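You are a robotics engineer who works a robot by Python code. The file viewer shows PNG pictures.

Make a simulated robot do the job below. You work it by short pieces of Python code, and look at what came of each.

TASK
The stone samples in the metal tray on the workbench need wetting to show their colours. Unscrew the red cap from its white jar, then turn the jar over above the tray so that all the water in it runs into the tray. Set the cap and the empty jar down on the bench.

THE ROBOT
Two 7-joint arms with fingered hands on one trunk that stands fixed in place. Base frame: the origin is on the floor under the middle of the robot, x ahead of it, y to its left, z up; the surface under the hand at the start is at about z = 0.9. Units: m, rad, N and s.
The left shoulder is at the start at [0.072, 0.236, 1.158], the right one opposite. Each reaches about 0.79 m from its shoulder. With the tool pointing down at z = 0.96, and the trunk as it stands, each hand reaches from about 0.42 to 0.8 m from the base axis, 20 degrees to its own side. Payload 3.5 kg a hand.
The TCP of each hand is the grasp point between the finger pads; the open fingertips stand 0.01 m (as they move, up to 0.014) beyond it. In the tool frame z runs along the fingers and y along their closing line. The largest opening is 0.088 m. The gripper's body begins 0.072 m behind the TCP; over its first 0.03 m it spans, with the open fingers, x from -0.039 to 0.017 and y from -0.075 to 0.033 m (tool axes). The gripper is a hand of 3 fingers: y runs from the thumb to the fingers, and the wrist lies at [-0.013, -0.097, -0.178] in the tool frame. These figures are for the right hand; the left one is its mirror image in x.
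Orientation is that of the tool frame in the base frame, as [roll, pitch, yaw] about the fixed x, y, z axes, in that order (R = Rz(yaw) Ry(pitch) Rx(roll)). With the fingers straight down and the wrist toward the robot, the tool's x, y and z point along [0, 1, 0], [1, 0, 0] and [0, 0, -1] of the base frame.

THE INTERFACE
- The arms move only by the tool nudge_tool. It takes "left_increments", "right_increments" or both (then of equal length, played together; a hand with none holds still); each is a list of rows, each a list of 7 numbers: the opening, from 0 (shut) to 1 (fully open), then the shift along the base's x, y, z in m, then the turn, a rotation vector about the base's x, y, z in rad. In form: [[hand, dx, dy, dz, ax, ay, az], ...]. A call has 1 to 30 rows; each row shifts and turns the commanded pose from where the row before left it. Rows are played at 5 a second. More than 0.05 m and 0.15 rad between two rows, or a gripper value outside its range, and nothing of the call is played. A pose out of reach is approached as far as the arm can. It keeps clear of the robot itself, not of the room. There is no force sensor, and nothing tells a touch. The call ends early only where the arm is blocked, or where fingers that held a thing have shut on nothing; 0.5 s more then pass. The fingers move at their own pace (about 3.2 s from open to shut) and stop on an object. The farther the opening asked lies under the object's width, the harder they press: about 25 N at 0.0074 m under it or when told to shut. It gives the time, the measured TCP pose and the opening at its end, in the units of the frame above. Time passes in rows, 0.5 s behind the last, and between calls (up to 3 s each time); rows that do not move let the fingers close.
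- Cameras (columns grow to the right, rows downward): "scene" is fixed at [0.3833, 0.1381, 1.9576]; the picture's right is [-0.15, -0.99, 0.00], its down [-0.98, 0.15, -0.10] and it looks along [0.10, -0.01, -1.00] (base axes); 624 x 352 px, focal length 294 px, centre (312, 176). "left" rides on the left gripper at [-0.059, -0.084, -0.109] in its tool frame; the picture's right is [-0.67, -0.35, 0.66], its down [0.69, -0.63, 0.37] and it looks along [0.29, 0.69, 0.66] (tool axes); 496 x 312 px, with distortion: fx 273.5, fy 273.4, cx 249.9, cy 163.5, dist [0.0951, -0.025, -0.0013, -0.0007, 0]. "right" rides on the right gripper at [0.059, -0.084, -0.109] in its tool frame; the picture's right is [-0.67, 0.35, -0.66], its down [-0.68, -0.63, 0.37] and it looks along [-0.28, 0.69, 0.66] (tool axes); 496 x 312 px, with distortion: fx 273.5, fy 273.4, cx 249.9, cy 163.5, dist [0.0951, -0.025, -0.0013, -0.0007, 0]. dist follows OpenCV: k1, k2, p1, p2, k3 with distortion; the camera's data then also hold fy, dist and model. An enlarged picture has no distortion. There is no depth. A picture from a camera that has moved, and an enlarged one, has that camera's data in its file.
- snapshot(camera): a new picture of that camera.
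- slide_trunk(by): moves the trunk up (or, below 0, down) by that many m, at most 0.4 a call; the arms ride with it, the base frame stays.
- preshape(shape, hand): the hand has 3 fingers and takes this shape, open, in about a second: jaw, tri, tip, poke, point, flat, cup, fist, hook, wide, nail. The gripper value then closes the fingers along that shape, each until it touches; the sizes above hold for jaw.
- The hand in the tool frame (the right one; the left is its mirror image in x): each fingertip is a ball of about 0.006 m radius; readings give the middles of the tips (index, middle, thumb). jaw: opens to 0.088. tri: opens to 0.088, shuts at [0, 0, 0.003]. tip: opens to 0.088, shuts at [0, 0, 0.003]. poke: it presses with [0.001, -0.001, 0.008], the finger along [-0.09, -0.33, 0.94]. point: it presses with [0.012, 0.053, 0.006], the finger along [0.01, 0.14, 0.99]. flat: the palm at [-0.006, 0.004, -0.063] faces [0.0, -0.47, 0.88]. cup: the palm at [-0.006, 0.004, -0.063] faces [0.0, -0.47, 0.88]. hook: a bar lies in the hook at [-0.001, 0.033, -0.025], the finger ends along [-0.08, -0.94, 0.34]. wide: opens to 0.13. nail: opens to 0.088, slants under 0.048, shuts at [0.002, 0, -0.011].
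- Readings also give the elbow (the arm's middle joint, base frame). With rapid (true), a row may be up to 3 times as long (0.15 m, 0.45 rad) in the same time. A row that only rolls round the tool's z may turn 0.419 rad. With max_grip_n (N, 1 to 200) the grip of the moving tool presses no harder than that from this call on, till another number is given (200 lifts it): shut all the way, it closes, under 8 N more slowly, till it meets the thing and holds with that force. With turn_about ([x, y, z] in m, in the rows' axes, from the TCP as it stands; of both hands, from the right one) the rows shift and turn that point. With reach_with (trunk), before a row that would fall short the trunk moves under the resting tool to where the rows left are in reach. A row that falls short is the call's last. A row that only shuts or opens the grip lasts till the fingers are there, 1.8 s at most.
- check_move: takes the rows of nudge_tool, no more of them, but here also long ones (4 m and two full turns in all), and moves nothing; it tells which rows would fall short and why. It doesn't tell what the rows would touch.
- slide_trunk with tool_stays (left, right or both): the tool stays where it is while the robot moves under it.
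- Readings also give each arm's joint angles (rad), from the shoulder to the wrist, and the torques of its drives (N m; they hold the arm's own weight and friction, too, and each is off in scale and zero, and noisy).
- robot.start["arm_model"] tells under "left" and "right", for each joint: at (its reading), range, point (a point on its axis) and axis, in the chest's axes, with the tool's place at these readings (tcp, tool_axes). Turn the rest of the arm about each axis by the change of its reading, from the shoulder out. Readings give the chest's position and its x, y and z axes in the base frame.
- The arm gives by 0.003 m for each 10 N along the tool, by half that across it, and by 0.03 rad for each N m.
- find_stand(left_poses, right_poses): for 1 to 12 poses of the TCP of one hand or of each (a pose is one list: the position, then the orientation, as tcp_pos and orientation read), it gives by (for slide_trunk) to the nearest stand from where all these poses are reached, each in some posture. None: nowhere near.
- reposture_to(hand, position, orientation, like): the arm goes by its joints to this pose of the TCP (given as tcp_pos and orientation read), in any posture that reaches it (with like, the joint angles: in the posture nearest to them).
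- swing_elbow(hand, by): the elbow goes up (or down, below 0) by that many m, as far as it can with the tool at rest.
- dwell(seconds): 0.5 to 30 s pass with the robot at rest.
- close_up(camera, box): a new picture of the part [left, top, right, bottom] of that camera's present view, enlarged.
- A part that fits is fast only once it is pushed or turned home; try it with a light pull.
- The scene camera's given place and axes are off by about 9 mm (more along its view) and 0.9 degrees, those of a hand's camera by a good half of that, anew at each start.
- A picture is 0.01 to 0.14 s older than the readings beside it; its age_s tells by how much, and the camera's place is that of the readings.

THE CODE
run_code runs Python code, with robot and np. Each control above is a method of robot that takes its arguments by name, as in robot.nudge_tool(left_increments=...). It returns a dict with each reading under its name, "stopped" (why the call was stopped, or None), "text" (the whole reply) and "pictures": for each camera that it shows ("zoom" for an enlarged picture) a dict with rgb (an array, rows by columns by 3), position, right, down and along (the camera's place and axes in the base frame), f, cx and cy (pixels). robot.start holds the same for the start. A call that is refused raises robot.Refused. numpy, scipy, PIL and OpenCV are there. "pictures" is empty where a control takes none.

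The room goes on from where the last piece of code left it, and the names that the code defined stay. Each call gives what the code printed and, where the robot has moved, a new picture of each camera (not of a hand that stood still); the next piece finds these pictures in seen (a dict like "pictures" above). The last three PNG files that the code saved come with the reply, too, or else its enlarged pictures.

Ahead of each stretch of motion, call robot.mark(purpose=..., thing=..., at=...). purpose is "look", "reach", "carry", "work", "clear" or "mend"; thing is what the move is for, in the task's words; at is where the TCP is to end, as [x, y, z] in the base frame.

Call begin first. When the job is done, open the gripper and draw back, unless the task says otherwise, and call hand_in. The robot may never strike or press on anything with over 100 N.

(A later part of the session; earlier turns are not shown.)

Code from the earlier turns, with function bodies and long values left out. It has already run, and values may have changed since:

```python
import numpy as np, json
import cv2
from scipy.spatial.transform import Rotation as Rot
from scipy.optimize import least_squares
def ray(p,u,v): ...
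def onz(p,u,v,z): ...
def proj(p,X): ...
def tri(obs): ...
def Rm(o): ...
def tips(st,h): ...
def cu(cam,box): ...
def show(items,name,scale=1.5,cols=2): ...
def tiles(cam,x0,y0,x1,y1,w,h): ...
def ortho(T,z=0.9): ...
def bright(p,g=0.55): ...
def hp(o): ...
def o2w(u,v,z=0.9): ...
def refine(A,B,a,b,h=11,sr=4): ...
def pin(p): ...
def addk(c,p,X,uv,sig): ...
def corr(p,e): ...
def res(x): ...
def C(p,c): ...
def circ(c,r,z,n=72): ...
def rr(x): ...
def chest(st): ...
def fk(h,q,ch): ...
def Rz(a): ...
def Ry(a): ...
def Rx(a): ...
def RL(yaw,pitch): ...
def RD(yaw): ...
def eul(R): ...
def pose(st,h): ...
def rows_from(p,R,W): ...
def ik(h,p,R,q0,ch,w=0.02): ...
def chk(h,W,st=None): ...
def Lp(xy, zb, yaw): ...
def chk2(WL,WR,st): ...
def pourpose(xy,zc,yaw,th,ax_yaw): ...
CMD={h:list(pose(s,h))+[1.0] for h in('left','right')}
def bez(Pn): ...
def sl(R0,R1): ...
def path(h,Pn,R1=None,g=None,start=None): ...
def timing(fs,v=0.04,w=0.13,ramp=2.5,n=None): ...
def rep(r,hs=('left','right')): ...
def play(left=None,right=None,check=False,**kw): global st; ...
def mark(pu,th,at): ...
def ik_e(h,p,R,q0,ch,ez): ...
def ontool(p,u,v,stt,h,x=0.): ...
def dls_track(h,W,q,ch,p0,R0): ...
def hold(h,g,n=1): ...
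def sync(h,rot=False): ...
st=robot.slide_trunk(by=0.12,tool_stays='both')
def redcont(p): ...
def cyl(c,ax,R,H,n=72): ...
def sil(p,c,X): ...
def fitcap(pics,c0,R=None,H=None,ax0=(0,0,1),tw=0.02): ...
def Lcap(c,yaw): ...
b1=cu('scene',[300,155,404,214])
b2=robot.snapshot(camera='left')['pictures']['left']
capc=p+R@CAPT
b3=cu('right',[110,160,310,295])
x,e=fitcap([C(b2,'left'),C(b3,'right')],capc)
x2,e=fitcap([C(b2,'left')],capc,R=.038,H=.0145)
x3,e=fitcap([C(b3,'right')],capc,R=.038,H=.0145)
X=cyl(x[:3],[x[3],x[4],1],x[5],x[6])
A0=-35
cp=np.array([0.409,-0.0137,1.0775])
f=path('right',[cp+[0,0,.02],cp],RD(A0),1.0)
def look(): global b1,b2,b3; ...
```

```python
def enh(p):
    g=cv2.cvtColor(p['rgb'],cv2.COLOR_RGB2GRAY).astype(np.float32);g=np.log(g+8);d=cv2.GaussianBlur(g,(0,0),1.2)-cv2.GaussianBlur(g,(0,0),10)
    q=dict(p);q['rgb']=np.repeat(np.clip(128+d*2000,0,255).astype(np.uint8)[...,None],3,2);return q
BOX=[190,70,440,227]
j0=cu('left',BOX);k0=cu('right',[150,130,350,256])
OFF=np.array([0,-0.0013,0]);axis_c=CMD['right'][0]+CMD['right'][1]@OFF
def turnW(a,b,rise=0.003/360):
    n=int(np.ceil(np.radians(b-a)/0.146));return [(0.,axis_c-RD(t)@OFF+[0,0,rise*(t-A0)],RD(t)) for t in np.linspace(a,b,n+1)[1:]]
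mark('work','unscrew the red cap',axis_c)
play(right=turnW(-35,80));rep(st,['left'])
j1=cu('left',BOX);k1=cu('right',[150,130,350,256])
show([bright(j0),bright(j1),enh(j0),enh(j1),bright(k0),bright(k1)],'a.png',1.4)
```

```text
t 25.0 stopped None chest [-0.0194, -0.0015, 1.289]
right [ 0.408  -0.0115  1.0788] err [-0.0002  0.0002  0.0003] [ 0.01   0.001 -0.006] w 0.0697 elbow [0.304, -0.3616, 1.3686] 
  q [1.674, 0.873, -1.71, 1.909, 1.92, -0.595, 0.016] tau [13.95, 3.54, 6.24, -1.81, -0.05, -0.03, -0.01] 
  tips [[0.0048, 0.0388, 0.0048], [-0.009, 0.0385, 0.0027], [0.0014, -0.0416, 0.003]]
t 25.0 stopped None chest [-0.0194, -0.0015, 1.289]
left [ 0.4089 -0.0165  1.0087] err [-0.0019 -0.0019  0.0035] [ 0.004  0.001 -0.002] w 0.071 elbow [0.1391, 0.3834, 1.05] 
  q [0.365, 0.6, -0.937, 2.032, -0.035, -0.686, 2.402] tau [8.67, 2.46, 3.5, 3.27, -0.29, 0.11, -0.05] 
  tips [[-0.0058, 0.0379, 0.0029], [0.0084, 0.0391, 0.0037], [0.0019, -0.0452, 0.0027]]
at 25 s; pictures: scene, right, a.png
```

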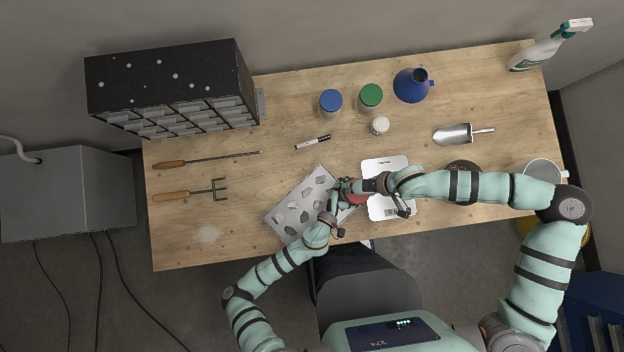

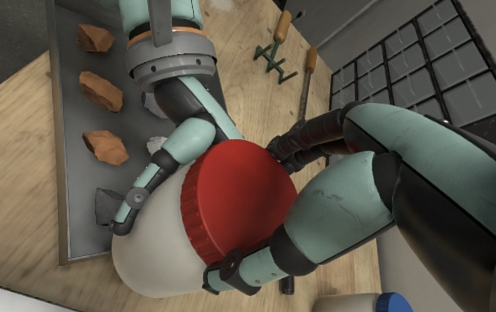

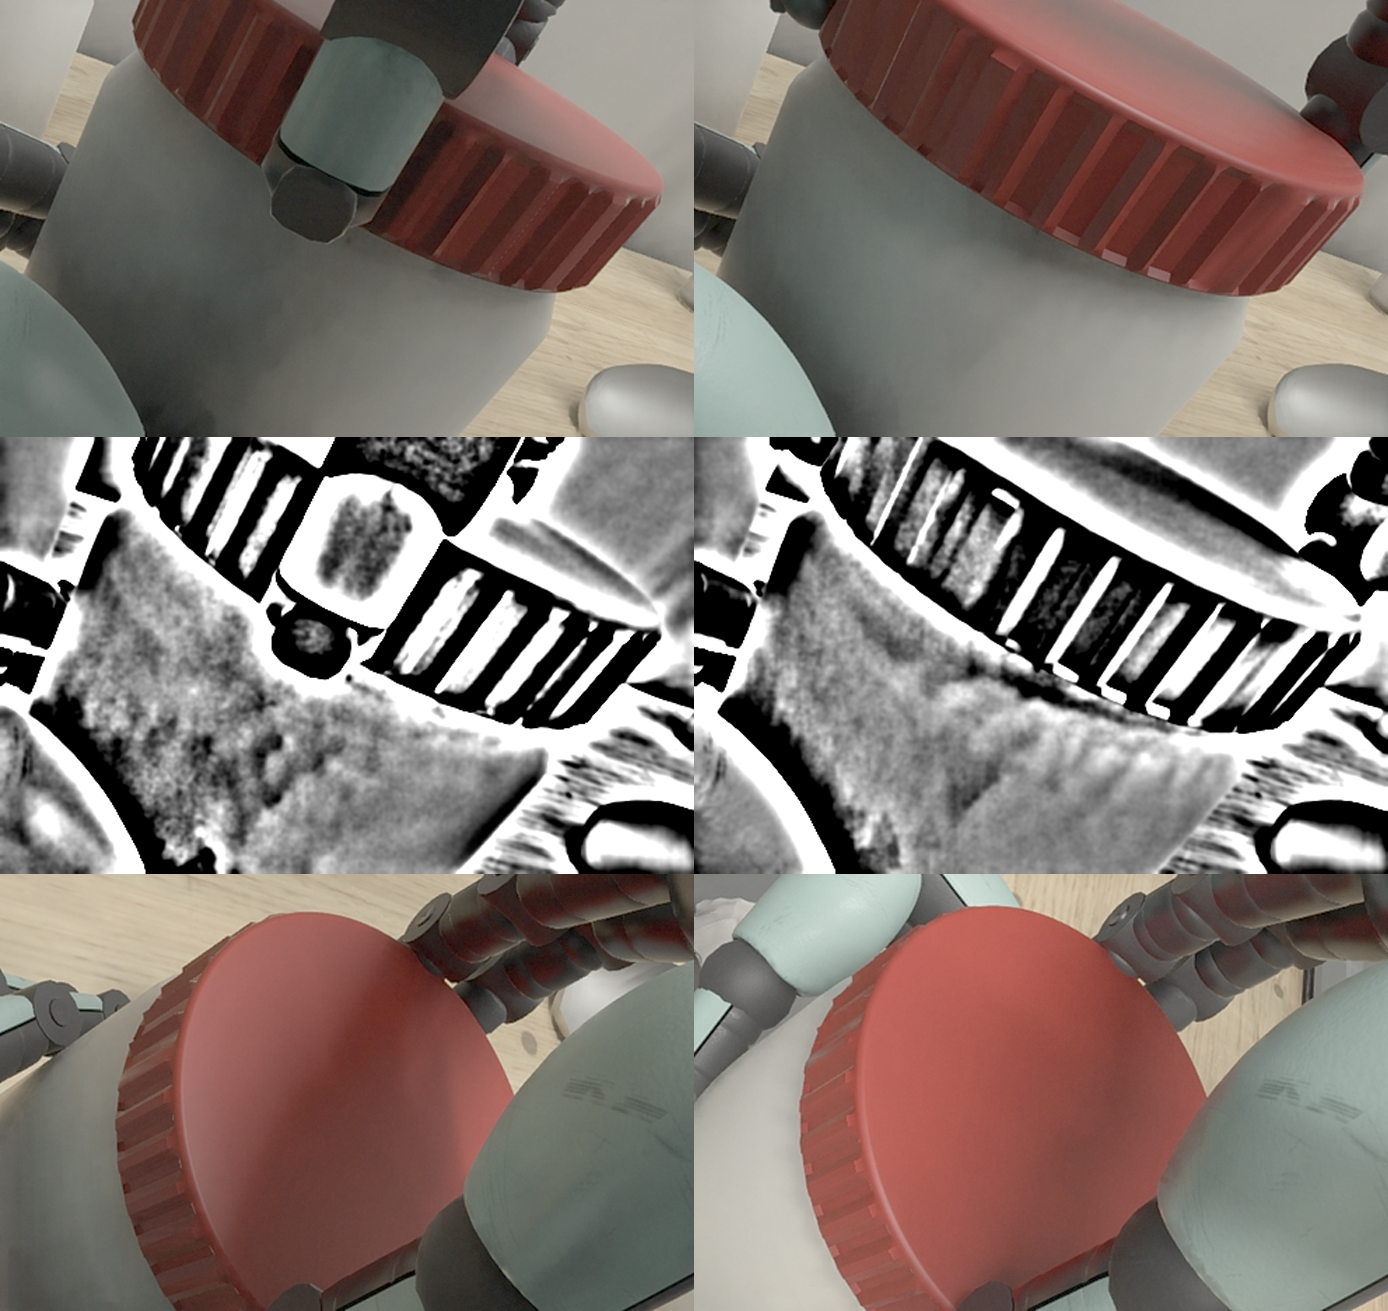

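```python
mark('work','unscrew the red cap',axis_c+[0,0,.003])
r=play(right=turnW(80,328));rep(st,['left'])
j2=cu('left',BOX);k2=cu('right',[150,130,350,256])
show([bright(j0),bright(j2),bright(k0),bright(k2)],'a.png',1.4)
```

```text
CHECK [30] right hand would fall short: row 12, 13, 14, 15, 16, 17, 18, 19, 20, 21, 22, 23, 24, 25, 26, 28 (row 12: joint 5 at its end (1 is at the shoulder); short by 0.001 m and 0.052 rad; another posture of the arm reaches the last pose; with reach_with the robot looks for a place from which the rows are in reach)
right fingertips at the last pose, as now bent (base frame): [[0.445, -0.03, 1.078], [0.437, -0.041, 1.079], [0.374, 0.009, 1.079]]
t 25.0 stopped None chest [-0.0194, -0.0015, 1.289]
left [ 0.4089 -0.0165  1.0087] err [-0.0019 -0.0019  0.0035] [ 0.004  0.001 -0.002] w 0.071 elbow [0.1391, 0.3834, 1.05] 
  q [0.365, 0.6, -0.937, 2.032, -0.035, -0.686, 2.402] tau [8.67, 2.46, 3.5, 3.27, -0.29, 0.11, -0.05] 
  tips [[-0.0058, 0.0379, 0.0029], [0.0084, 0.0391, 0.0037], [0.0019, -0.0452, 0.0027]]
at 25 s; pictures: scene, a.png
```

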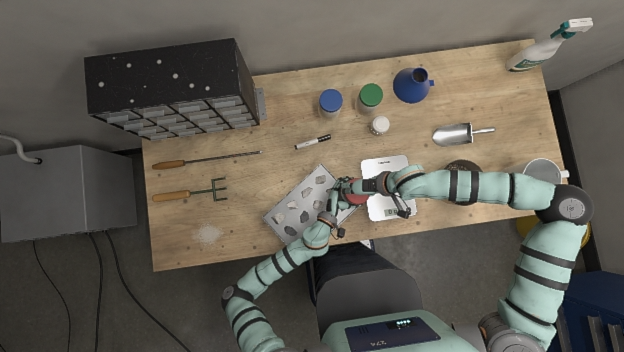

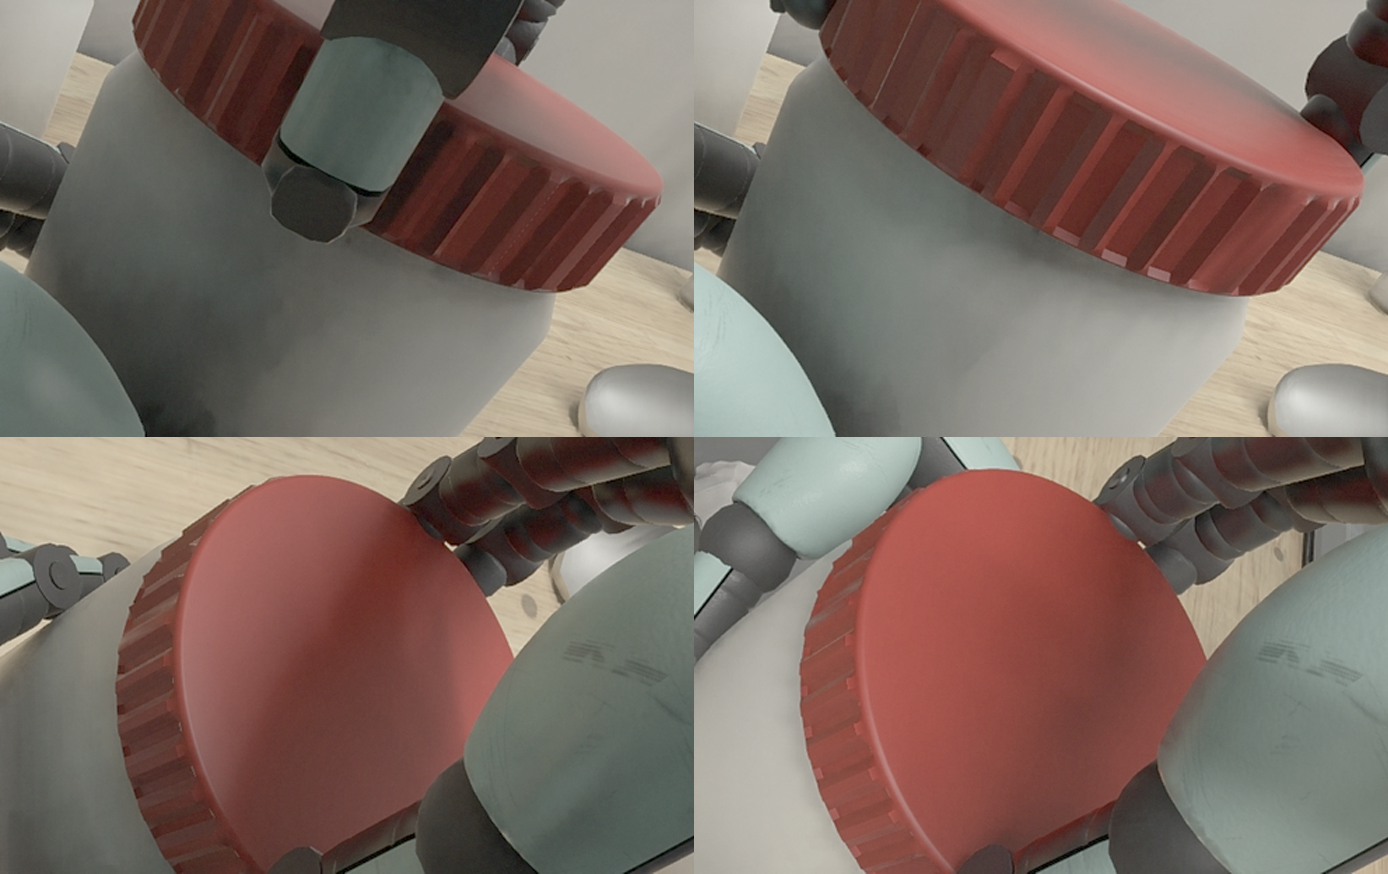

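```python
for step in(12,16,20,23):
    A=list(range(80+step,420,step))[:30]
    print(step,chk('right',[(0,pose(st,'right')[0],RD(a)) for a in A],st)[:200])
def swv(P):
    S,Ee,Wr=P[1],P[3],P[5];n=(Wr-S)/np.linalg.norm(Wr-S);u=np.array([0,0,1.])-n*n[2];u/=np.linalg.norm(u);v=np.cross(n,u);d=Ee-S
    return np.degrees(np.arctan2(d@v,d@u))
def ik_s(h,p,R,q0,ch,sw):
    def f(q):
        a,B,P,_=fk(h,q,ch);return np.r_[(a-p)*5,Rot.from_matrix(B@R.T).as_rotvec(),np.radians(swv(P)-sw)*.5,.001*(q-q0)]
    o=least_squares(f,q0,method='lm');return o.x,np.linalg.norm(o.fun[:7])
q0=np.array(st['right_joint angles']);sw0=swv(fk('right',q0,chest(st))[2]);print('swivel',sw0)
for sw in(110,80,50,30,15,0):
    q=q0.copy()
    for t in np.linspace(sw0,sw,12): q,e=ik_s('right',axis_c,RD(80),q,chest(st),t)
    print('sw',sw)
    for a in range(80,381,5):
        q,e=ik_s('right',axis_c,RD(a),q,chest(st),sw)
        if (a-80)%30==0: print('  ',a,np.round(q,2),round(e,3),np.round(fk('right',q,chest(st))[2][3],2))
```

```text
12 right hand would fall short: row 9, 10, 11, 12, 13, 14, 15, 16, 17, 22, 23, 24, 25, 26, 27, 28 (row 9: joint 5 at its end (1 is at the shoulder); short by 0.001 m and 0.157 rad; another posture of the
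16 right hand would fall short: row 7, 8, 9, 10, 11, 12, 13, 14, 15, 16, 17, 18, 19, 20, 21 (row 7: joint 5 at its end (1 is at the shoulder); short by 0.002 m and 0.244 rad; another posture of the arm r
20 right hand would fall short: row 6, 7, 8, 9, 10, 13, 14, 15, 16 (row 6: joint 5 at its end (1 is at the shoulder); short by 0.002 m and 0.367 rad; another posture of the arm reaches the last pose; wit
23 right hand would fall short: row 5, 6, 7, 8, 9, 12, 13, 14 (row 5: joint 5 at its end (1 is at the shoulder); short by 0.002 m and 0.279 rad; another posture of the arm reaches the last pose; with rea
swivel 67.38436205760156
sw 110
   80 [ 1.06  0.7  -0.93  1.88  1.75 -1.36  0.24] 0.0 [ 0.29 -0.37  1.2 ]
   110 [ 1.13  0.62 -0.94  1.64  2.18 -1.56 -0.36] 0.0 [ 0.31 -0.34  1.21]
   140 [ 1.22  0.49 -0.97  1.39  2.51 -1.95 -0.71] 0.0 [ 0.32 -0.3   1.22]
   170 [ 1.31  0.33 -1.    1.18  2.8  -2.44 -0.88] 0.0 [ 0.33 -0.24  1.23]
   200 [ 1.37  0.23 -1.06  1.11  3.32 -3.14 -0.69] 0.031 [ 0.33 -0.21  1.24]
   230 [ 1.45  0.25 -1.22  1.24  3.23 -3.14 -1.12] 0.134 [ 0.34 -0.2   1.26]
   260 [ 1.48  0.27 -1.29  1.41  3.04 -3.14 -1.55] 0.171 [ 0.34 -0.21  1.27]
   290 [ 1.44  0.32 -1.27  1.62  2.75 -3.14 -2.  ] 0.151 [ 0.34 -0.23  1.26]
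   320 [ 1.29  0.36 -1.18  1.84  2.39 -3.14 -2.53] 0.065 [ 0.33 -0.25  1.22]
   350 [ 1.17  0.45 -1.09  2.02  2.77 -3.77 -2.47] 0.0 [ 0.32 -0.29  1.2 ]
   380 [ 1.09  0.6  -1.03  2.1   3.2  -4.36 -2.59] 0.0 [ 0.3  -0.34  1.19]
sw 80
   80 [ 1.47  0.86 -1.46  1.89  1.84 -0.83  0.11] 0.0 [ 0.31 -0.37  1.32]
   110 [ 1.49  0.76 -1.46  1.65  2.42 -1.09 -0.67] 0.0 [ 0.32 -0.35  1.31]
   140 [ 1.53  0.6  -1.47  1.4   2.74 -1.53 -1.07] 0.0 [ 0.33 -0.3   1.31]
   170 [ 1.57  0.43 -1.47  1.18  2.92 -1.99 -1.3 ] 0.0 [ 0.34 -0.25  1.3 ]
   200 [ 1.6   0.29 -1.47  1.08  3.01 -2.39 -1.47] 0.0 [ 0.34 -0.2   1.3 ]
   230 [ 1.62  0.23 -1.47  1.15  3.   -2.66 -1.66] 0.0 [ 0.34 -0.18  1.3 ]
   260 [ 1.63  0.25 -1.47  1.34  2.82 -2.73 -1.96] 0.0 [ 0.34 -0.19  1.31]
   290 [ 1.63  0.31 -1.48  1.59  2.45 -2.6  -2.43] 0.0 [ 0.34 -0.21  1.31]
   320 [ 1.61  0.42 -1.49  1.84  2.01 -2.34 -3.  ] 0.0 [ 0.34 -0.24  1.32]
   350 [ 1.58  0.57 -1.5   2.03  1.57 -1.96 -3.64] 0.0 [ 0.34 -0.29  1.32]
   380 [ 1.53  0.74 -1.49  2.11  1.28 -1.48 -4.34] 0.0 [ 0.32 -0.34  1.32]
sw 50
   80 [ 1.93  0.78 -2.03  1.89  2.26 -0.33 -0.32] 0.0 [ 0.31 -0.32  1.42]
   110 [ 1.88  0.7  -2.01  1.65  2.98 -0.78 -1.2 ] 0.0 [ 0.32 -0.3   1.41]
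   140 [ 1.85  0.55 -1.98  1.39  3.16 -1.28 -1.48] 0.0 [ 0.33 -0.26  1.39]
   170 [ 1.84  0.39 -1.95  1.18  3.23 -1.73 -1.67] 0.0 [ 0.33 -0.22  1.37]
   200 [ 1.85  0.26 -1.93  1.08  3.2  -2.05 -1.88] 0.0 [ 0.33 -0.18  1.36]
   230 [ 1.89  0.2  -1.9   1.14  3.03 -2.16 -2.17] 0.0 [ 0.32 -0.16  1.37]
   260 [ 1.94  0.21 -1.88  1.34  2.73 -2.09 -2.51] 0.0 [ 0.32 -0.15  1.39]
   290 [ 1.98  0.27 -1.87  1.59  2.37 -1.93 -2.87] 0.0 [ 0.32 -0.17  1.4 ]
   320 [ 2.    0.38 -1.88  1.83  1.97 -1.71 -3.23] 0.0 [ 0.32 -0.2   1.42]
   350 [ 2.    0.51 -1.92  2.02  1.55 -1.43 -3.64] 0.0 [ 0.32 -0.24  1.43]
   380 [ 1.99  0.66 -1.98  2.11  1.17 -1.03 -4.14] 0.0 [ 0.31 -0.28  1.44]
sw 30
   80 [ 2.16  0.62 -2.35  1.88  3.66 -0.23 -1.61] 0.0 [ 0.29 -0.26  1.47]
   110 [ 2.09  0.56 -2.33  1.64  3.54 -0.75 -1.64] 0.0 [ 0.31 -0.25  1.45]
   140 [ 2.03  0.43 -2.29  1.39  3.53 -1.24 -1.75] 0.0 [ 0.32 -0.22  1.43]
   170 [ 1.99  0.29 -2.25  1.18  3.51 -1.65 -1.9 ] 0.0 [ 0.32 -0.18  1.4 ]
   200 [ 2.    0.17 -2.22  1.08  3.42 -1.92 -2.11] 0.0 [ 0.31 -0.15  1.39]
   230 [ 2.05  0.11 -2.18  1.14  3.19 -1.96 -2.42] 0.0 [ 0.3  -0.12  1.4 ]
   260 [ 2.12  0.12 -2.14  1.33  2.85 -1.82 -2.78] 0.0 [ 0.29 -0.12  1.42]
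   290 [ 2.19  0.17 -2.11  1.58  2.46 -1.59 -3.1 ] 0.0 [ 0.29 -0.13  1.45]
   320 [ 2.24  0.26 -2.11  1.83  2.02 -1.34 -3.37] 0.0 [ 0.28 -0.15  1.47]
   350 [ 2.25  0.38 -2.16  2.02  1.53 -1.08 -3.63] 0.0 [ 0.28 -0.18  1.48]
   380 [ 2.24  0.51 -2.24  2.1   1.02 -0.74 -3.93] 0.0 [ 0.28 -0.22  1.49]
sw 15
   80 [ 2.29  0.46 -2.54  1.87  4.39 -0.42 -2.12] 0.0 [ 0.28 -0.21  1.49]
   110 [ 2.21  0.41 -2.54  1.63  3.96 -0.84 -1.9 ] 0.0 [ 0.29 -0.2   1.47]
   140 [ 2.14  0.31 -2.5   1.38  3.83 -1.28 -1.93] 0.0 [ 0.3  -0.18  1.44]
   170 [ 2.09  0.19 -2.47  1.17  3.75 -1.65 -2.05] 0.0 [ 0.31 -0.15  1.42]
   200 [ 2.09  0.08 -2.43  1.07  3.62 -1.87 -2.27] 0.0 [ 0.3  -0.12  1.4 ]
   230 [ 2.15  0.02 -2.38  1.13  3.36 -1.87 -2.6 ] 0.0 [ 0.29 -0.1   1.41]
   260 [ 2.24  0.02 -2.32  1.32  3.   -1.67 -2.97] 0.0 [ 0.27 -0.09  1.44]
   290 [ 2.33  0.06 -2.27  1.57  2.58 -1.38 -3.28] 0.0 [ 0.26 -0.09  1.47]
   320 [ 2.4   0.14 -2.27  1.82  2.1  -1.08 -3.49] 0.0 [ 0.25 -0.11  1.49]
   350 [ 2.41  0.24 -2.32  2.01  1.51 -0.82 -3.61] 0.0 [ 0.25 -0.13  1.51]
   380 [ 2.39  0.35 -2.41  2.09  0.81 -0.55 -3.66] 0.0 [ 0.26 -0.17  1.51]
sw 0
   80 [ 2.38  0.28 -2.71  1.86  4.72 -0.66 -2.19] 0.0 [ 0.26 -0.16  1.5 ]
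   110 [ 2.29  0.25 -2.72  1.63  4.33 -1.01 -2.06] 0.0 [ 0.28 -0.15  1.48]
   140 [ 2.21  0.17 -2.71  1.38  4.14 -1.38 -2.07] 0.0 [ 0.29 -0.14  1.45]
   170 [ 2.16  0.07 -2.68  1.17  4.01 -1.7  -2.18] 0.0 [ 0.29 -0.12  1.42]
   200 [ 2.16 -0.03 -2.64  1.07  3.84 -1.87 -2.41] 0.0 [ 0.28 -0.09  1.41]
   230 [ 2.23 -0.09 -2.58  1.13  3.56 -1.81 -2.77] 0.0 [ 0.27 -0.07  1.42]
   260 [ 2.35 -0.1  -2.5   1.32  3.19 -1.56 -3.16] 0.0 [ 0.24 -0.06  1.44]
   290 [ 2.46 -0.06 -2.43  1.57  2.77 -1.21 -3.48] 0.0 [ 0.22 -0.05  1.47]
   320 [ 2.54  0.   -2.41  1.81  2.25 -0.85 -3.66] 0.0 [ 0.21 -0.07  1.5 ]
   350 [ 2.56  0.09 -2.45  2.    1.49 -0.56 -3.58] 0.0 [ 0.21 -0.09  1.51]
   380 [ 2.52  0.18 -2.55  2.08  0.43 -0.42 -3.19] 0.0 [ 0.23 -0.11  1.52]
at 25 s; pictures: scene
```

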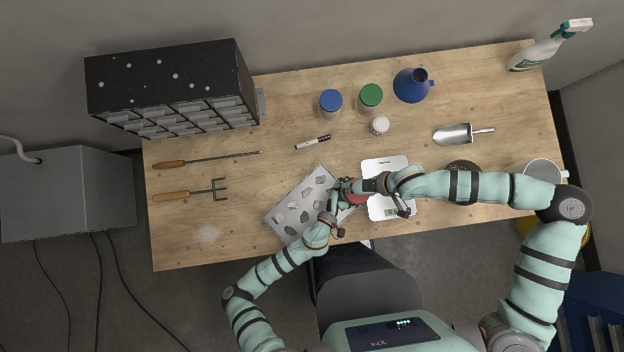

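```python
pl,Rl=pose(st,'left');pr,Rr=pose(st,'right');ax=pr+Rr@OFF
for d,dy in(([-.03,-.03,0],-15),([-.05,-.05,0],-22),([-.07,-.07,0],-25),([-.08,-.02,0],-25),([-.03,-.09,0],-20)):
    d=np.array(d);A=np.linspace(80,320,31)[1:];WL=[];WR=[]
    for a in A:
        u=min(1,(a-80)/80);c=ax+d*u;Q=Rz(dy*u)
        WL.append((0,c+Q@(pl-ax),Q@Rl));WR.append((0,c-RD(a)@OFF,RD(a)))
    print(d,chk2(WL,WR,st)[:230])
    best=[]
    for sw in(70,80,90,100):
        q=q0.copy();m=np.zeros(7)
        for k,(g,p,R) in enumerate(WR):
            q,e=ik_s('right',p,R,q,chest(st),sw);m=np.maximum(m,abs(q))
        best.append((sw,*np.round(m[4:],2).tolist()))
    print('   ',best)
```

```text
[-0.03 -0.03  0.  ] right hand would fall short: row 14, 15, 16, 17, 18, 19 (row 14: joint 5 at its end (1 is at the shoulder); short by 0.001 m and 0.122 rad; another posture of the arm reaches the last pose; with reach
    [(70, 2.97, 2.4, 2.97), (80, 2.96, 2.69, 2.87), (90, 3.32, 3.57, 1.94), (100, 3.39, 3.14, 2.36)]
[-0.05 -0.05  0.  ] right hand would fall short: row 14, 15, 16 (row 14: joint 5 at its end (1 is at the shoulder); short by 0.001 m and 0.07 rad; another posture of the arm reaches the last pose; with reach_with the rob
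    [(70, 2.92, 2.36, 2.89), (80, 2.92, 2.67, 2.78), (90, 3.29, 3.49, 1.97), (100, 3.39, 3.14, 2.29)]
[-0.07 -0.07  0.  ] every row is in reach
    [(70, 2.88, 2.34, 2.81), (80, 2.89, 2.65, 2.69), (90, 3.26, 3.4, 2.03), (100, 3.41, 3.14, 2.22)]
[-0.08 -0.02  0.  ] right hand would fall short: row 16, 17 (row 16: joint 5 at its end (1 is at the shoulder); short by 0.002 m and 0.14 rad; another posture of the arm reaches the last pose; with reach_with the robot l
    [(70, 2.91, 2.35, 2.75), (80, 2.91, 2.66, 2.6), (90, 3.29, 3.3, 1.96), (100, 3.39, 3.14, 2.13)]
[-0.03 -0.09  0.  ] right hand would fall short: row 13, 14, 15, 17 (row 13: joint 5 at its end (1 is at the shoulder); short by 0.001 m and 0.07 rad; another posture of the arm reaches the last pose; with reach_with the
    [(70, 2.93, 2.37, 3.02), (80, 2.93, 2.67, 2.93), (90, 3.3, 3.62, 1.96), (100, 3.39, 3.14, 2.43)]
at 25 s; pictures: scene
```

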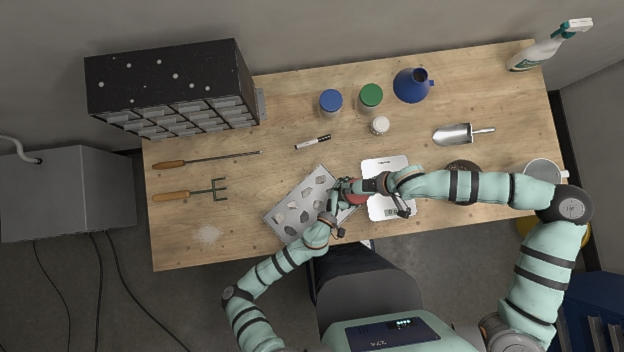

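```python
mark('work','unscrew the red cap',axis_c+[0,0,.002])
r=play(right=turnW(80,163));rep(st,['left'])
j2=cu('left',BOX);k2=cu('right',[150,130,350,256])
if r and not r['stopped']:
    play(right=hold('right',1.0,1));rep(st,['left'])
j3=cu('left',BOX);k3=cu('right',[150,130,350,256])
show([bright(j2),bright(j3),bright(k2),bright(k3)],'b.png',1.4)
look()
x2,e=fitcap([C(b2,'left')],capc,R=.038,H=.0145);print(x2,e)
```

```text
t 27.3 stopped None chest [-0.0195, 0.0017, 1.2899]
right [ 0.4077 -0.0133  1.0804] err [ 0.001  -0.0007  0.0013] [0.001 0.015 0.001] w 0.07 elbow [0.3383, -0.2602, 1.2943] 
  q [1.499, 0.473, -1.37, 1.243, 2.854, -1.967, -1.171] tau [16.95, 5.39, 5.25, -2.04, -0.35, -0.63, 0.05] 
  tips [[0.0047, 0.0399, 0.0043], [-0.0088, 0.0391, 0.0029], [-0.0005, -0.0415, 0.0032]]
t 27.3 stopped None chest [-0.0195, 0.0017, 1.2899]
left [ 0.4092 -0.0152  1.0087] err [-0.0016 -0.0006  0.0035] [ 0.005 -0.006 -0.002] w 0.0712 elbow [0.1388, 0.3812, 1.0524] 
  q [0.361, 0.597, -0.937, 2.026, -0.047, -0.681, 2.4] tau [8.35, 3.55, 2.93, 3.23, 0.05, 0.1, 0.13] 
  tips [[-0.0058, 0.0379, 0.0029], [0.0095, 0.0393, 0.0042], [0.0007, -0.0449, 0.002]]
t 28.8 stopped None chest [-0.0192, 0.0013, 1.2896]
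right [ 0.4057 -0.0132  1.0804] err [-0.001  -0.0006  0.0013] [-0.004  0.005  0.   ] w 0.0865 elbow [0.3383, -0.2602, 1.2943] 
  q [1.501, 0.476, -1.37, 1.253, 2.841, -1.958, -1.166] tau [15.89, 4.31, 5.83, -1.42, 0.09, -0.01, 0.02] 
  tips [[0.0053, 0.0488, 0.0013], [-0.0099, 0.0498, 0.0041], [0.0001, -0.0514, 0.0011]]
t 28.8 stopped None chest [-0.0192, 0.0013, 1.2896]
left [ 0.4089 -0.015   1.0084] err [-0.0019 -0.0004  0.0032] [ 0.005 -0.    -0.004] w 0.0709 elbow [0.1389, 0.3829, 1.0503] 
  q [0.365, 0.602, -0.939, 2.026, -0.037, -0.679, 2.402] tau [9.62, 1.95, 3.12, 4.09, -0.27, 0.31, 0.0] 
  tips [[-0.004, 0.0385, 0.0037], [0.0095, 0.0393, 0.0042], [-0.0006, -0.045, 0.0015]]
[ 0.3747 -0.0025  1.0957  0.1137  0.0043  0.038   0.0145] 3.0385923349119106
at 29 s; pictures: scene, right, b.png, a.png
```

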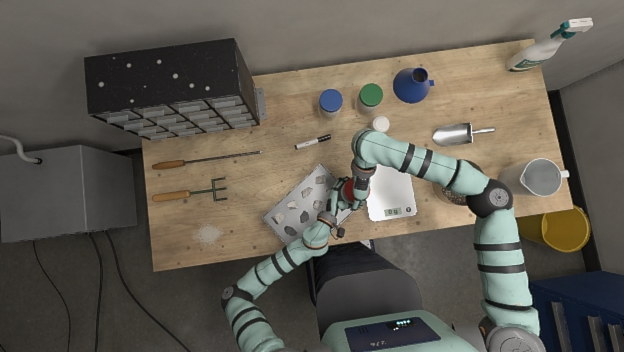

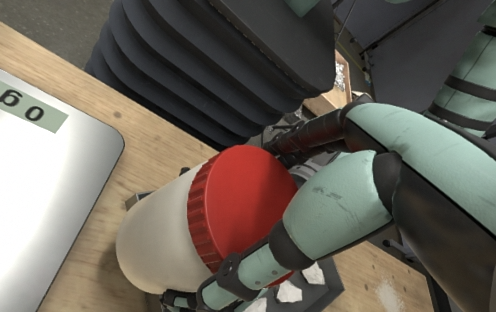

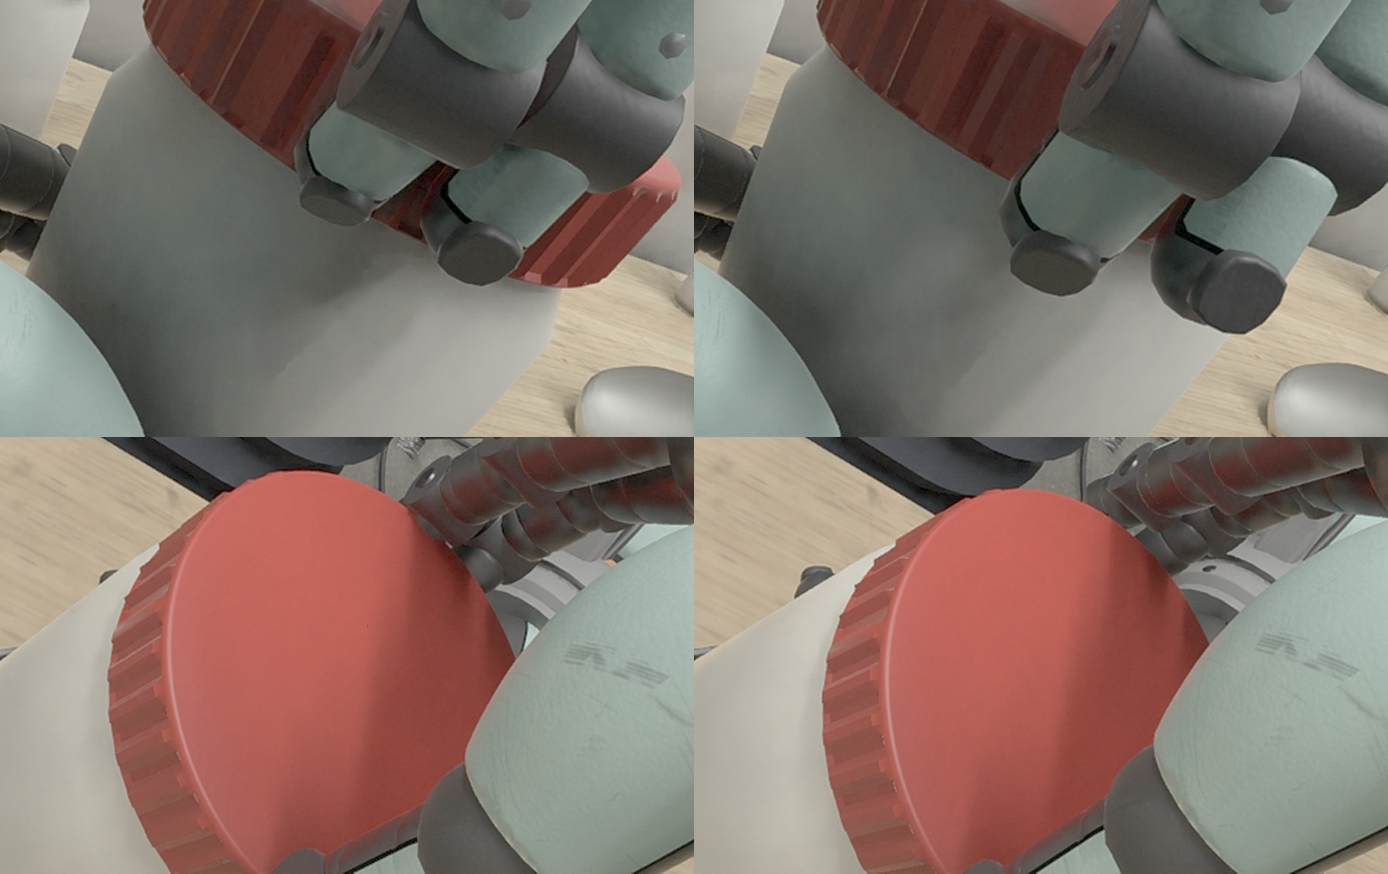

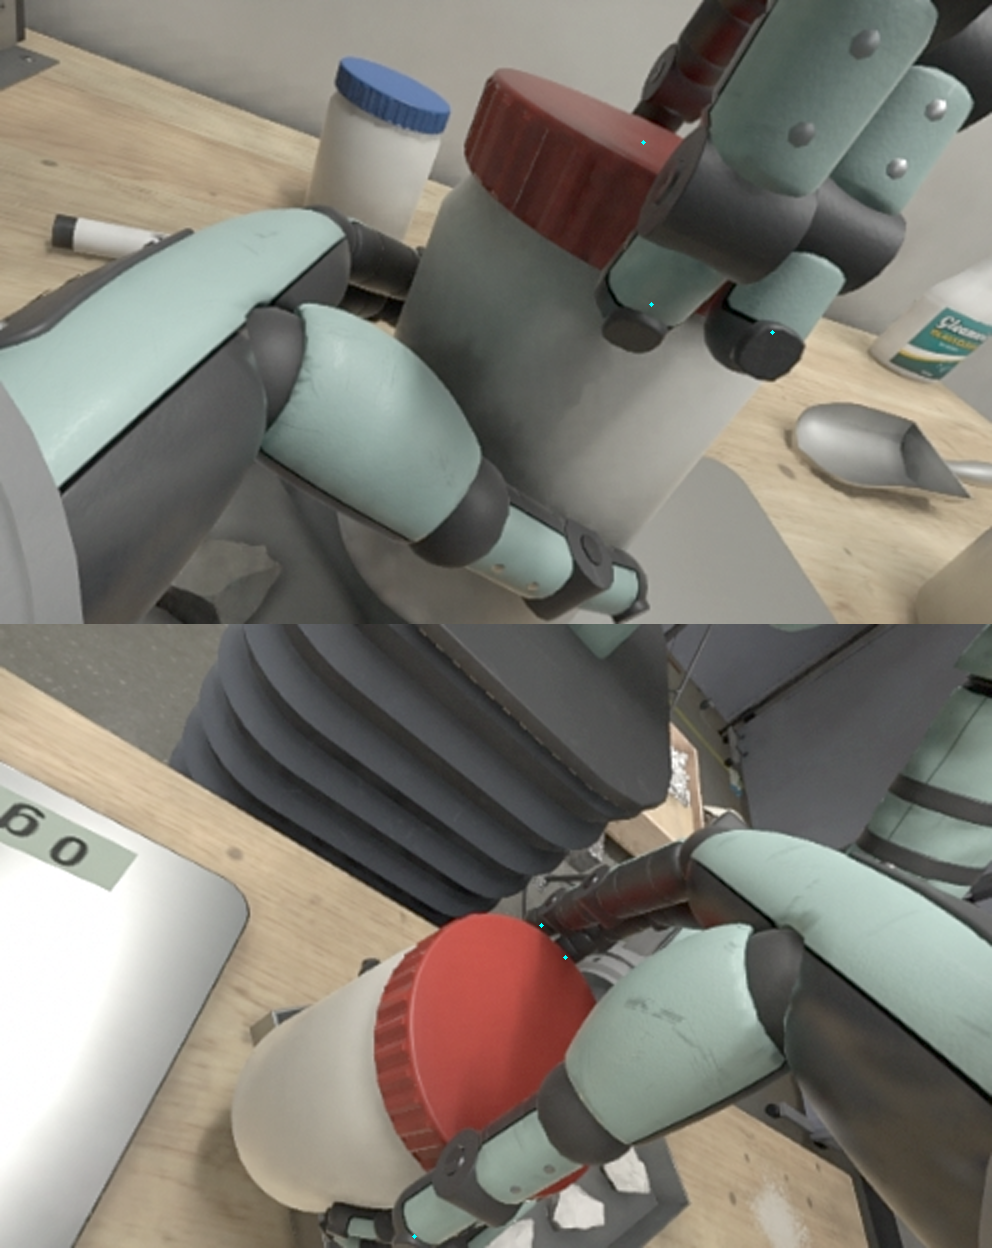

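```python
c0=CMD['right'][0].copy();c1=np.array([0.4088,-0.0125,1.0795])
n=24;W=[(1.,c0+(c1-c0)*min(1,(i+1)/2),RD(163-198*(i+1)/n)) for i in range(n)]
mark('work','unscrew the red cap: wind back for the second stroke',c1)
play(right=W);rep(st,['left']);look()
```

```text
t 34.2 stopped None chest [-0.0213, 0.001, 1.2896]
right [ 0.4082 -0.0117  1.0787] err [-0.0006  0.0008 -0.0008] [ 0.002 -0.002  0.   ] w 0.0864 elbow [0.3205, -0.2065, 1.4204] 
  q [1.983, 0.419, -1.852, 1.888, 1.894, -1.714, 3.011] tau [13.31, 5.23, 4.96, -3.06, -0.44, -0.5, -0.01] 
  tips [[0.0053, 0.0488, 0.0013], [-0.0099, 0.0498, 0.0041], [0.0001, -0.0514, 0.0011]]
t 34.2 stopped None chest [-0.0213, 0.001, 1.2896]
left [ 0.4091 -0.0149  1.0074] err [-0.0017 -0.0003  0.0022] [0.001 0.002 0.004] w 0.071 elbow [0.1378, 0.3826, 1.0517] 
  q [0.36, 0.595, -0.934, 2.03, -0.038, -0.689, 2.403] tau [10.06, 2.46, 3.16, 4.18, -0.19, 0.26, -0.02] 
  tips [[-0.004, 0.0385, 0.0037], [0.0095, 0.0393, 0.0042], [0.0004, -0.0449, 0.0018]]
at 34 s; pictures: scene, right, a.png
```

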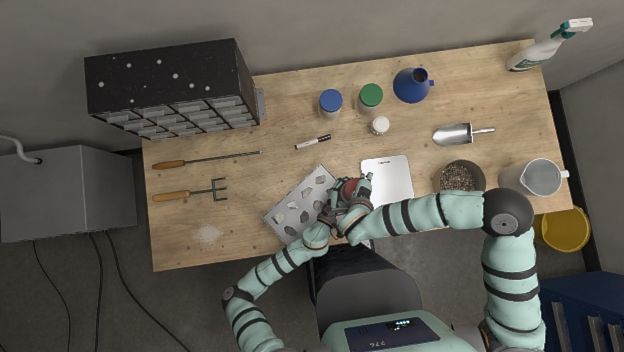

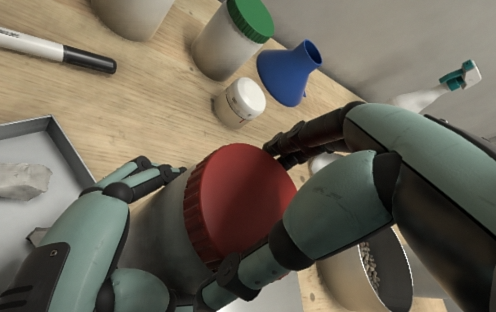

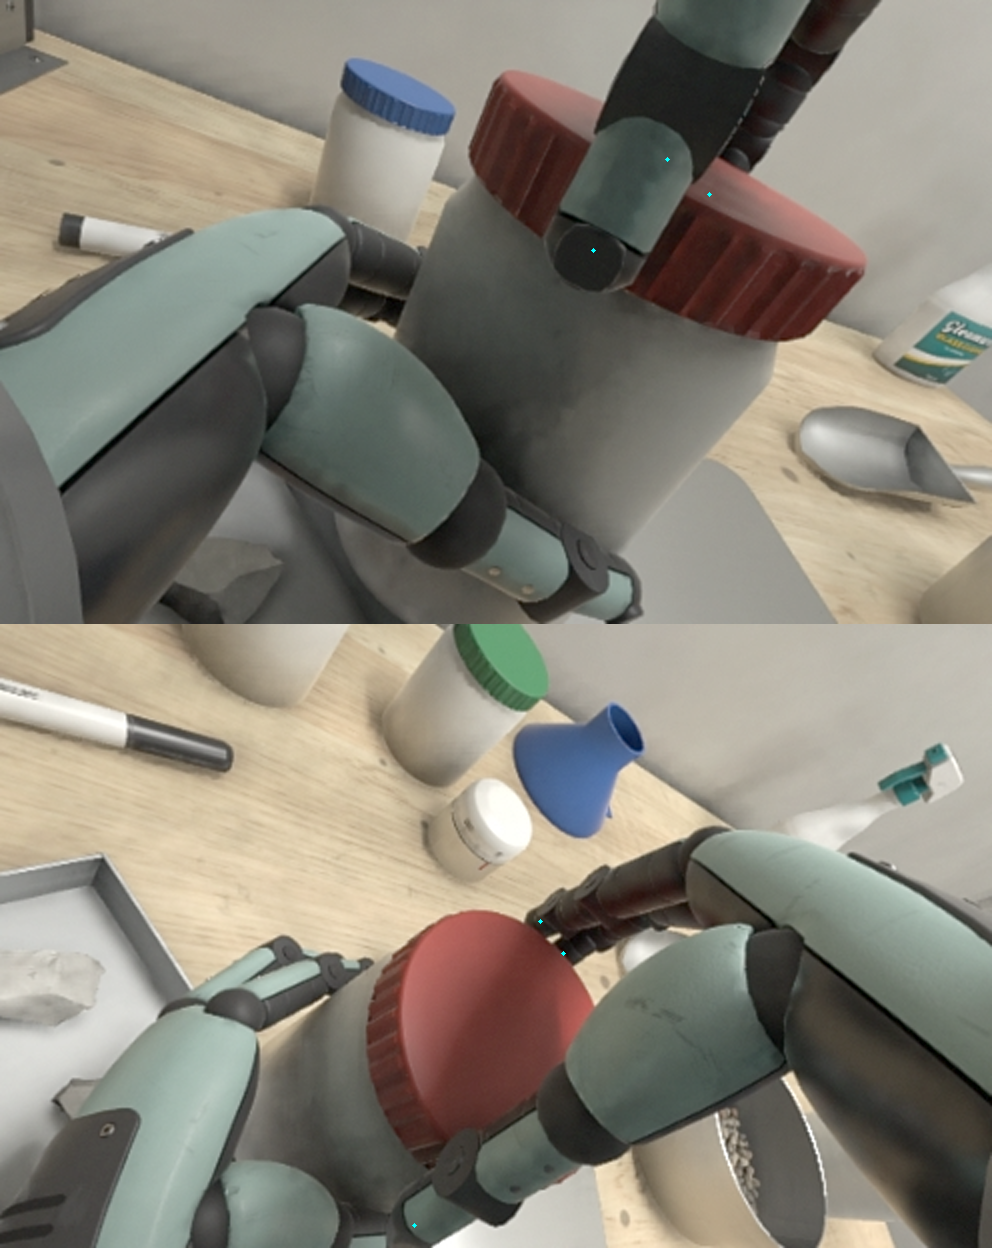

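```python
axis_c=CMD['right'][0]+CMD['right'][1]@OFF+[0.0005,-0.0005,0]
mark('work','unscrew the red cap',axis_c+[0,0,.003])
play(right=hold('right',0.0,2))
j2=cu('left',BOX);k2=cu('right',[150,130,350,256])
r=play(right=turnW(-35,160,rise=0.005/360));rep(st,['left'])
j3=cu('left',BOX);k3=cu('right',[150,130,350,256])
show([bright(j2),bright(j3),bright(k2),bright(k3)],'b.png',1.4)
look()
```

```text
t 35.7 stopped None chest [-0.0209, 0.0007, 1.2896]
right [ 0.4081 -0.0115  1.0786] err [-0.0007  0.001  -0.0009] [-0.    -0.002 -0.002] w 0.0705 elbow [0.3205, -0.2065, 1.4204] 
  q [1.983, 0.417, -1.852, 1.887, 1.899, -1.716, 3.012] tau [13.3, 6.32, 4.69, -3.23, -0.61, -0.61, -0.04] 
  tips [[0.0052, 0.0396, 0.0023], [-0.01, 0.0411, 0.0032], [-0.0009, -0.0403, 0.0031]]
t 41.0 stopped None chest [-0.0203, 0.0014, 1.2905]
right [ 0.406  -0.011   1.0825] err [-0.001   0.0008  0.0003] [ 0.002  0.005 -0.004] w 0.0687 elbow [0.3379, -0.2678, 1.2918] 
  q [1.485, 0.492, -1.342, 1.272, 2.819, -1.929, -1.127] tau [16.42, 4.67, 5.73, -1.1, -0.03, 0.05, -0.03] 
  tips [[0.0052, 0.0396, 0.0023], [-0.0095, 0.0403, 0.0033], [0.0004, -0.0418, 0.0036]]
t 41.0 stopped None chest [-0.0203, 0.0014, 1.2905]
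left [ 0.4094 -0.0152  1.0074] err [-0.0014 -0.0006  0.0022] [-0.001  0.003  0.005] w 0.0712 elbow [0.1379, 0.3805, 1.05] 
  q [0.358, 0.595, -0.934, 2.03, -0.038, -0.689, 2.403] tau [9.03, 1.21, 2.96, 4.08, -0.29, 0.4, -0.1] 
  tips [[-0.0047, 0.0383, 0.0045], [0.0095, 0.0393, 0.0042], [0.0009, -0.045, 0.0016]]
at 41 s; pictures: scene, right, b.png, a.png
```

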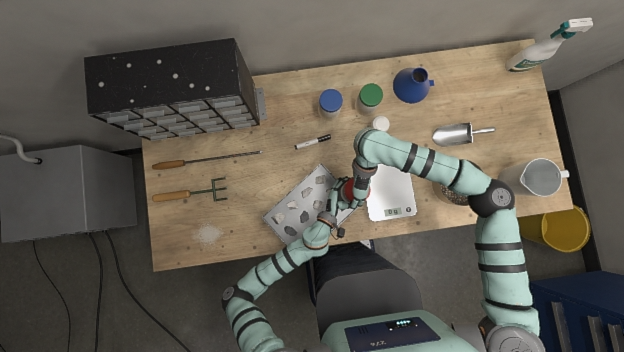

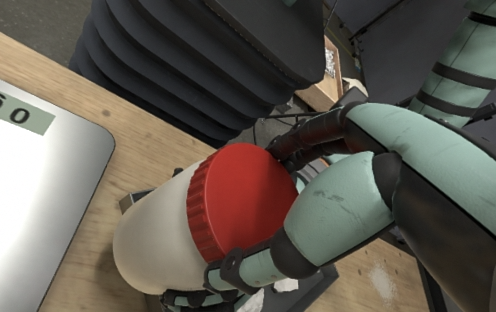

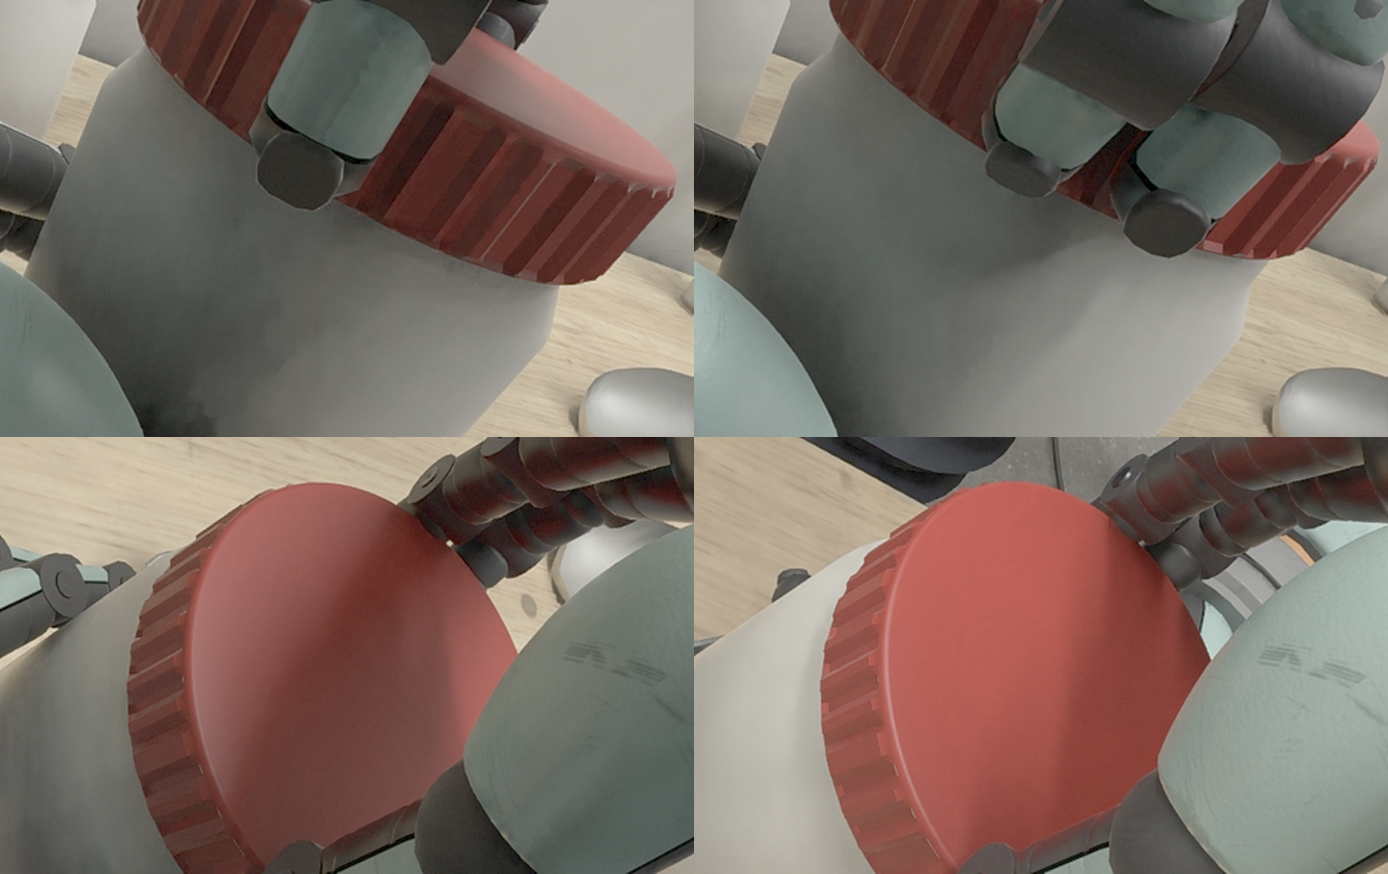

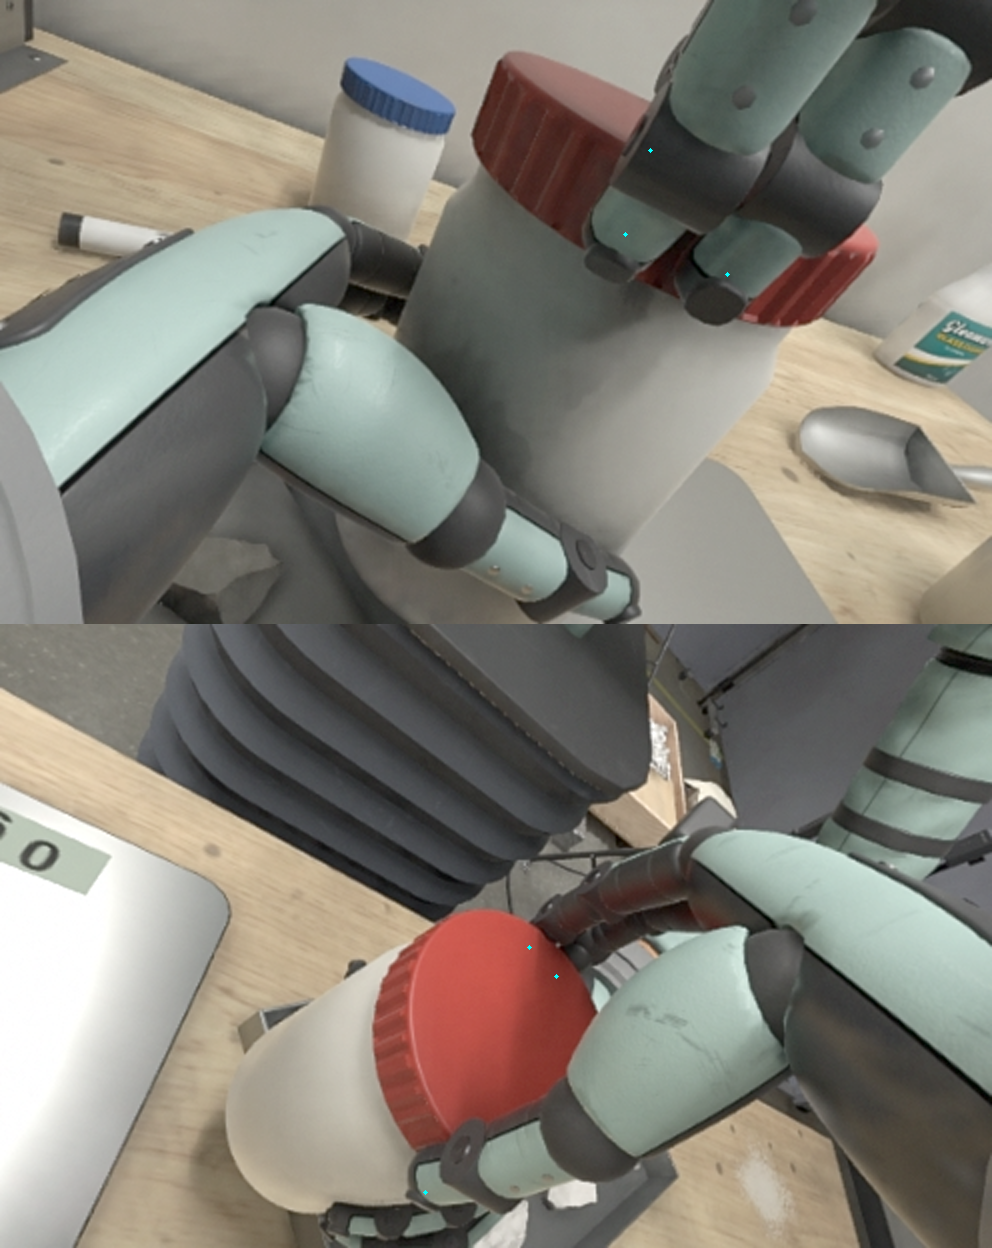

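```python
p0,R0,_=CMD['right']
mark('work','lift the red cap off the jar',p0+[0,0,.03])
play(right=[(0.,p0+[0,0,z],R0) for z in(.002,.004,.007)]);rep(st,['left']);look()
```

```text
t 42.1 stopped None chest [-0.0204, 0.001, 1.2905]
right [ 0.4049 -0.0122  1.0894] err [-0.0021 -0.0004  0.0002] [ 0.003  0.005 -0.006] w 0.0687 elbow [0.3358, -0.2703, 1.2949] 
  q [1.496, 0.501, -1.34, 1.283, 2.827, -1.93, -1.115] tau [16.36, 3.96, 6.1, -1.49, 0.2, -0.05, -0.02] 
  tips [[0.0052, 0.0396, 0.0023], [-0.0095, 0.0403, 0.0033], [-0.0013, -0.0405, 0.0019]]
t 42.1 stopped None chest [-0.0204, 0.001, 1.2905]
left [ 0.4091 -0.0166  1.009 ] err [-0.0017 -0.002   0.0038] [-0.001  0.002  0.005] w 0.0712 elbow [0.1379, 0.3805, 1.05] 
  q [0.358, 0.595, -0.934, 2.028, -0.04, -0.688, 2.403] tau [9.14, 1.63, 2.91, 4.1, -0.26, 0.31, -0.05] 
  tips [[-0.0047, 0.0383, 0.0045], [0.0095, 0.0393, 0.0042], [0.0006, -0.0458, 0.0026]]
at 42 s; pictures: scene, right, a.png
```

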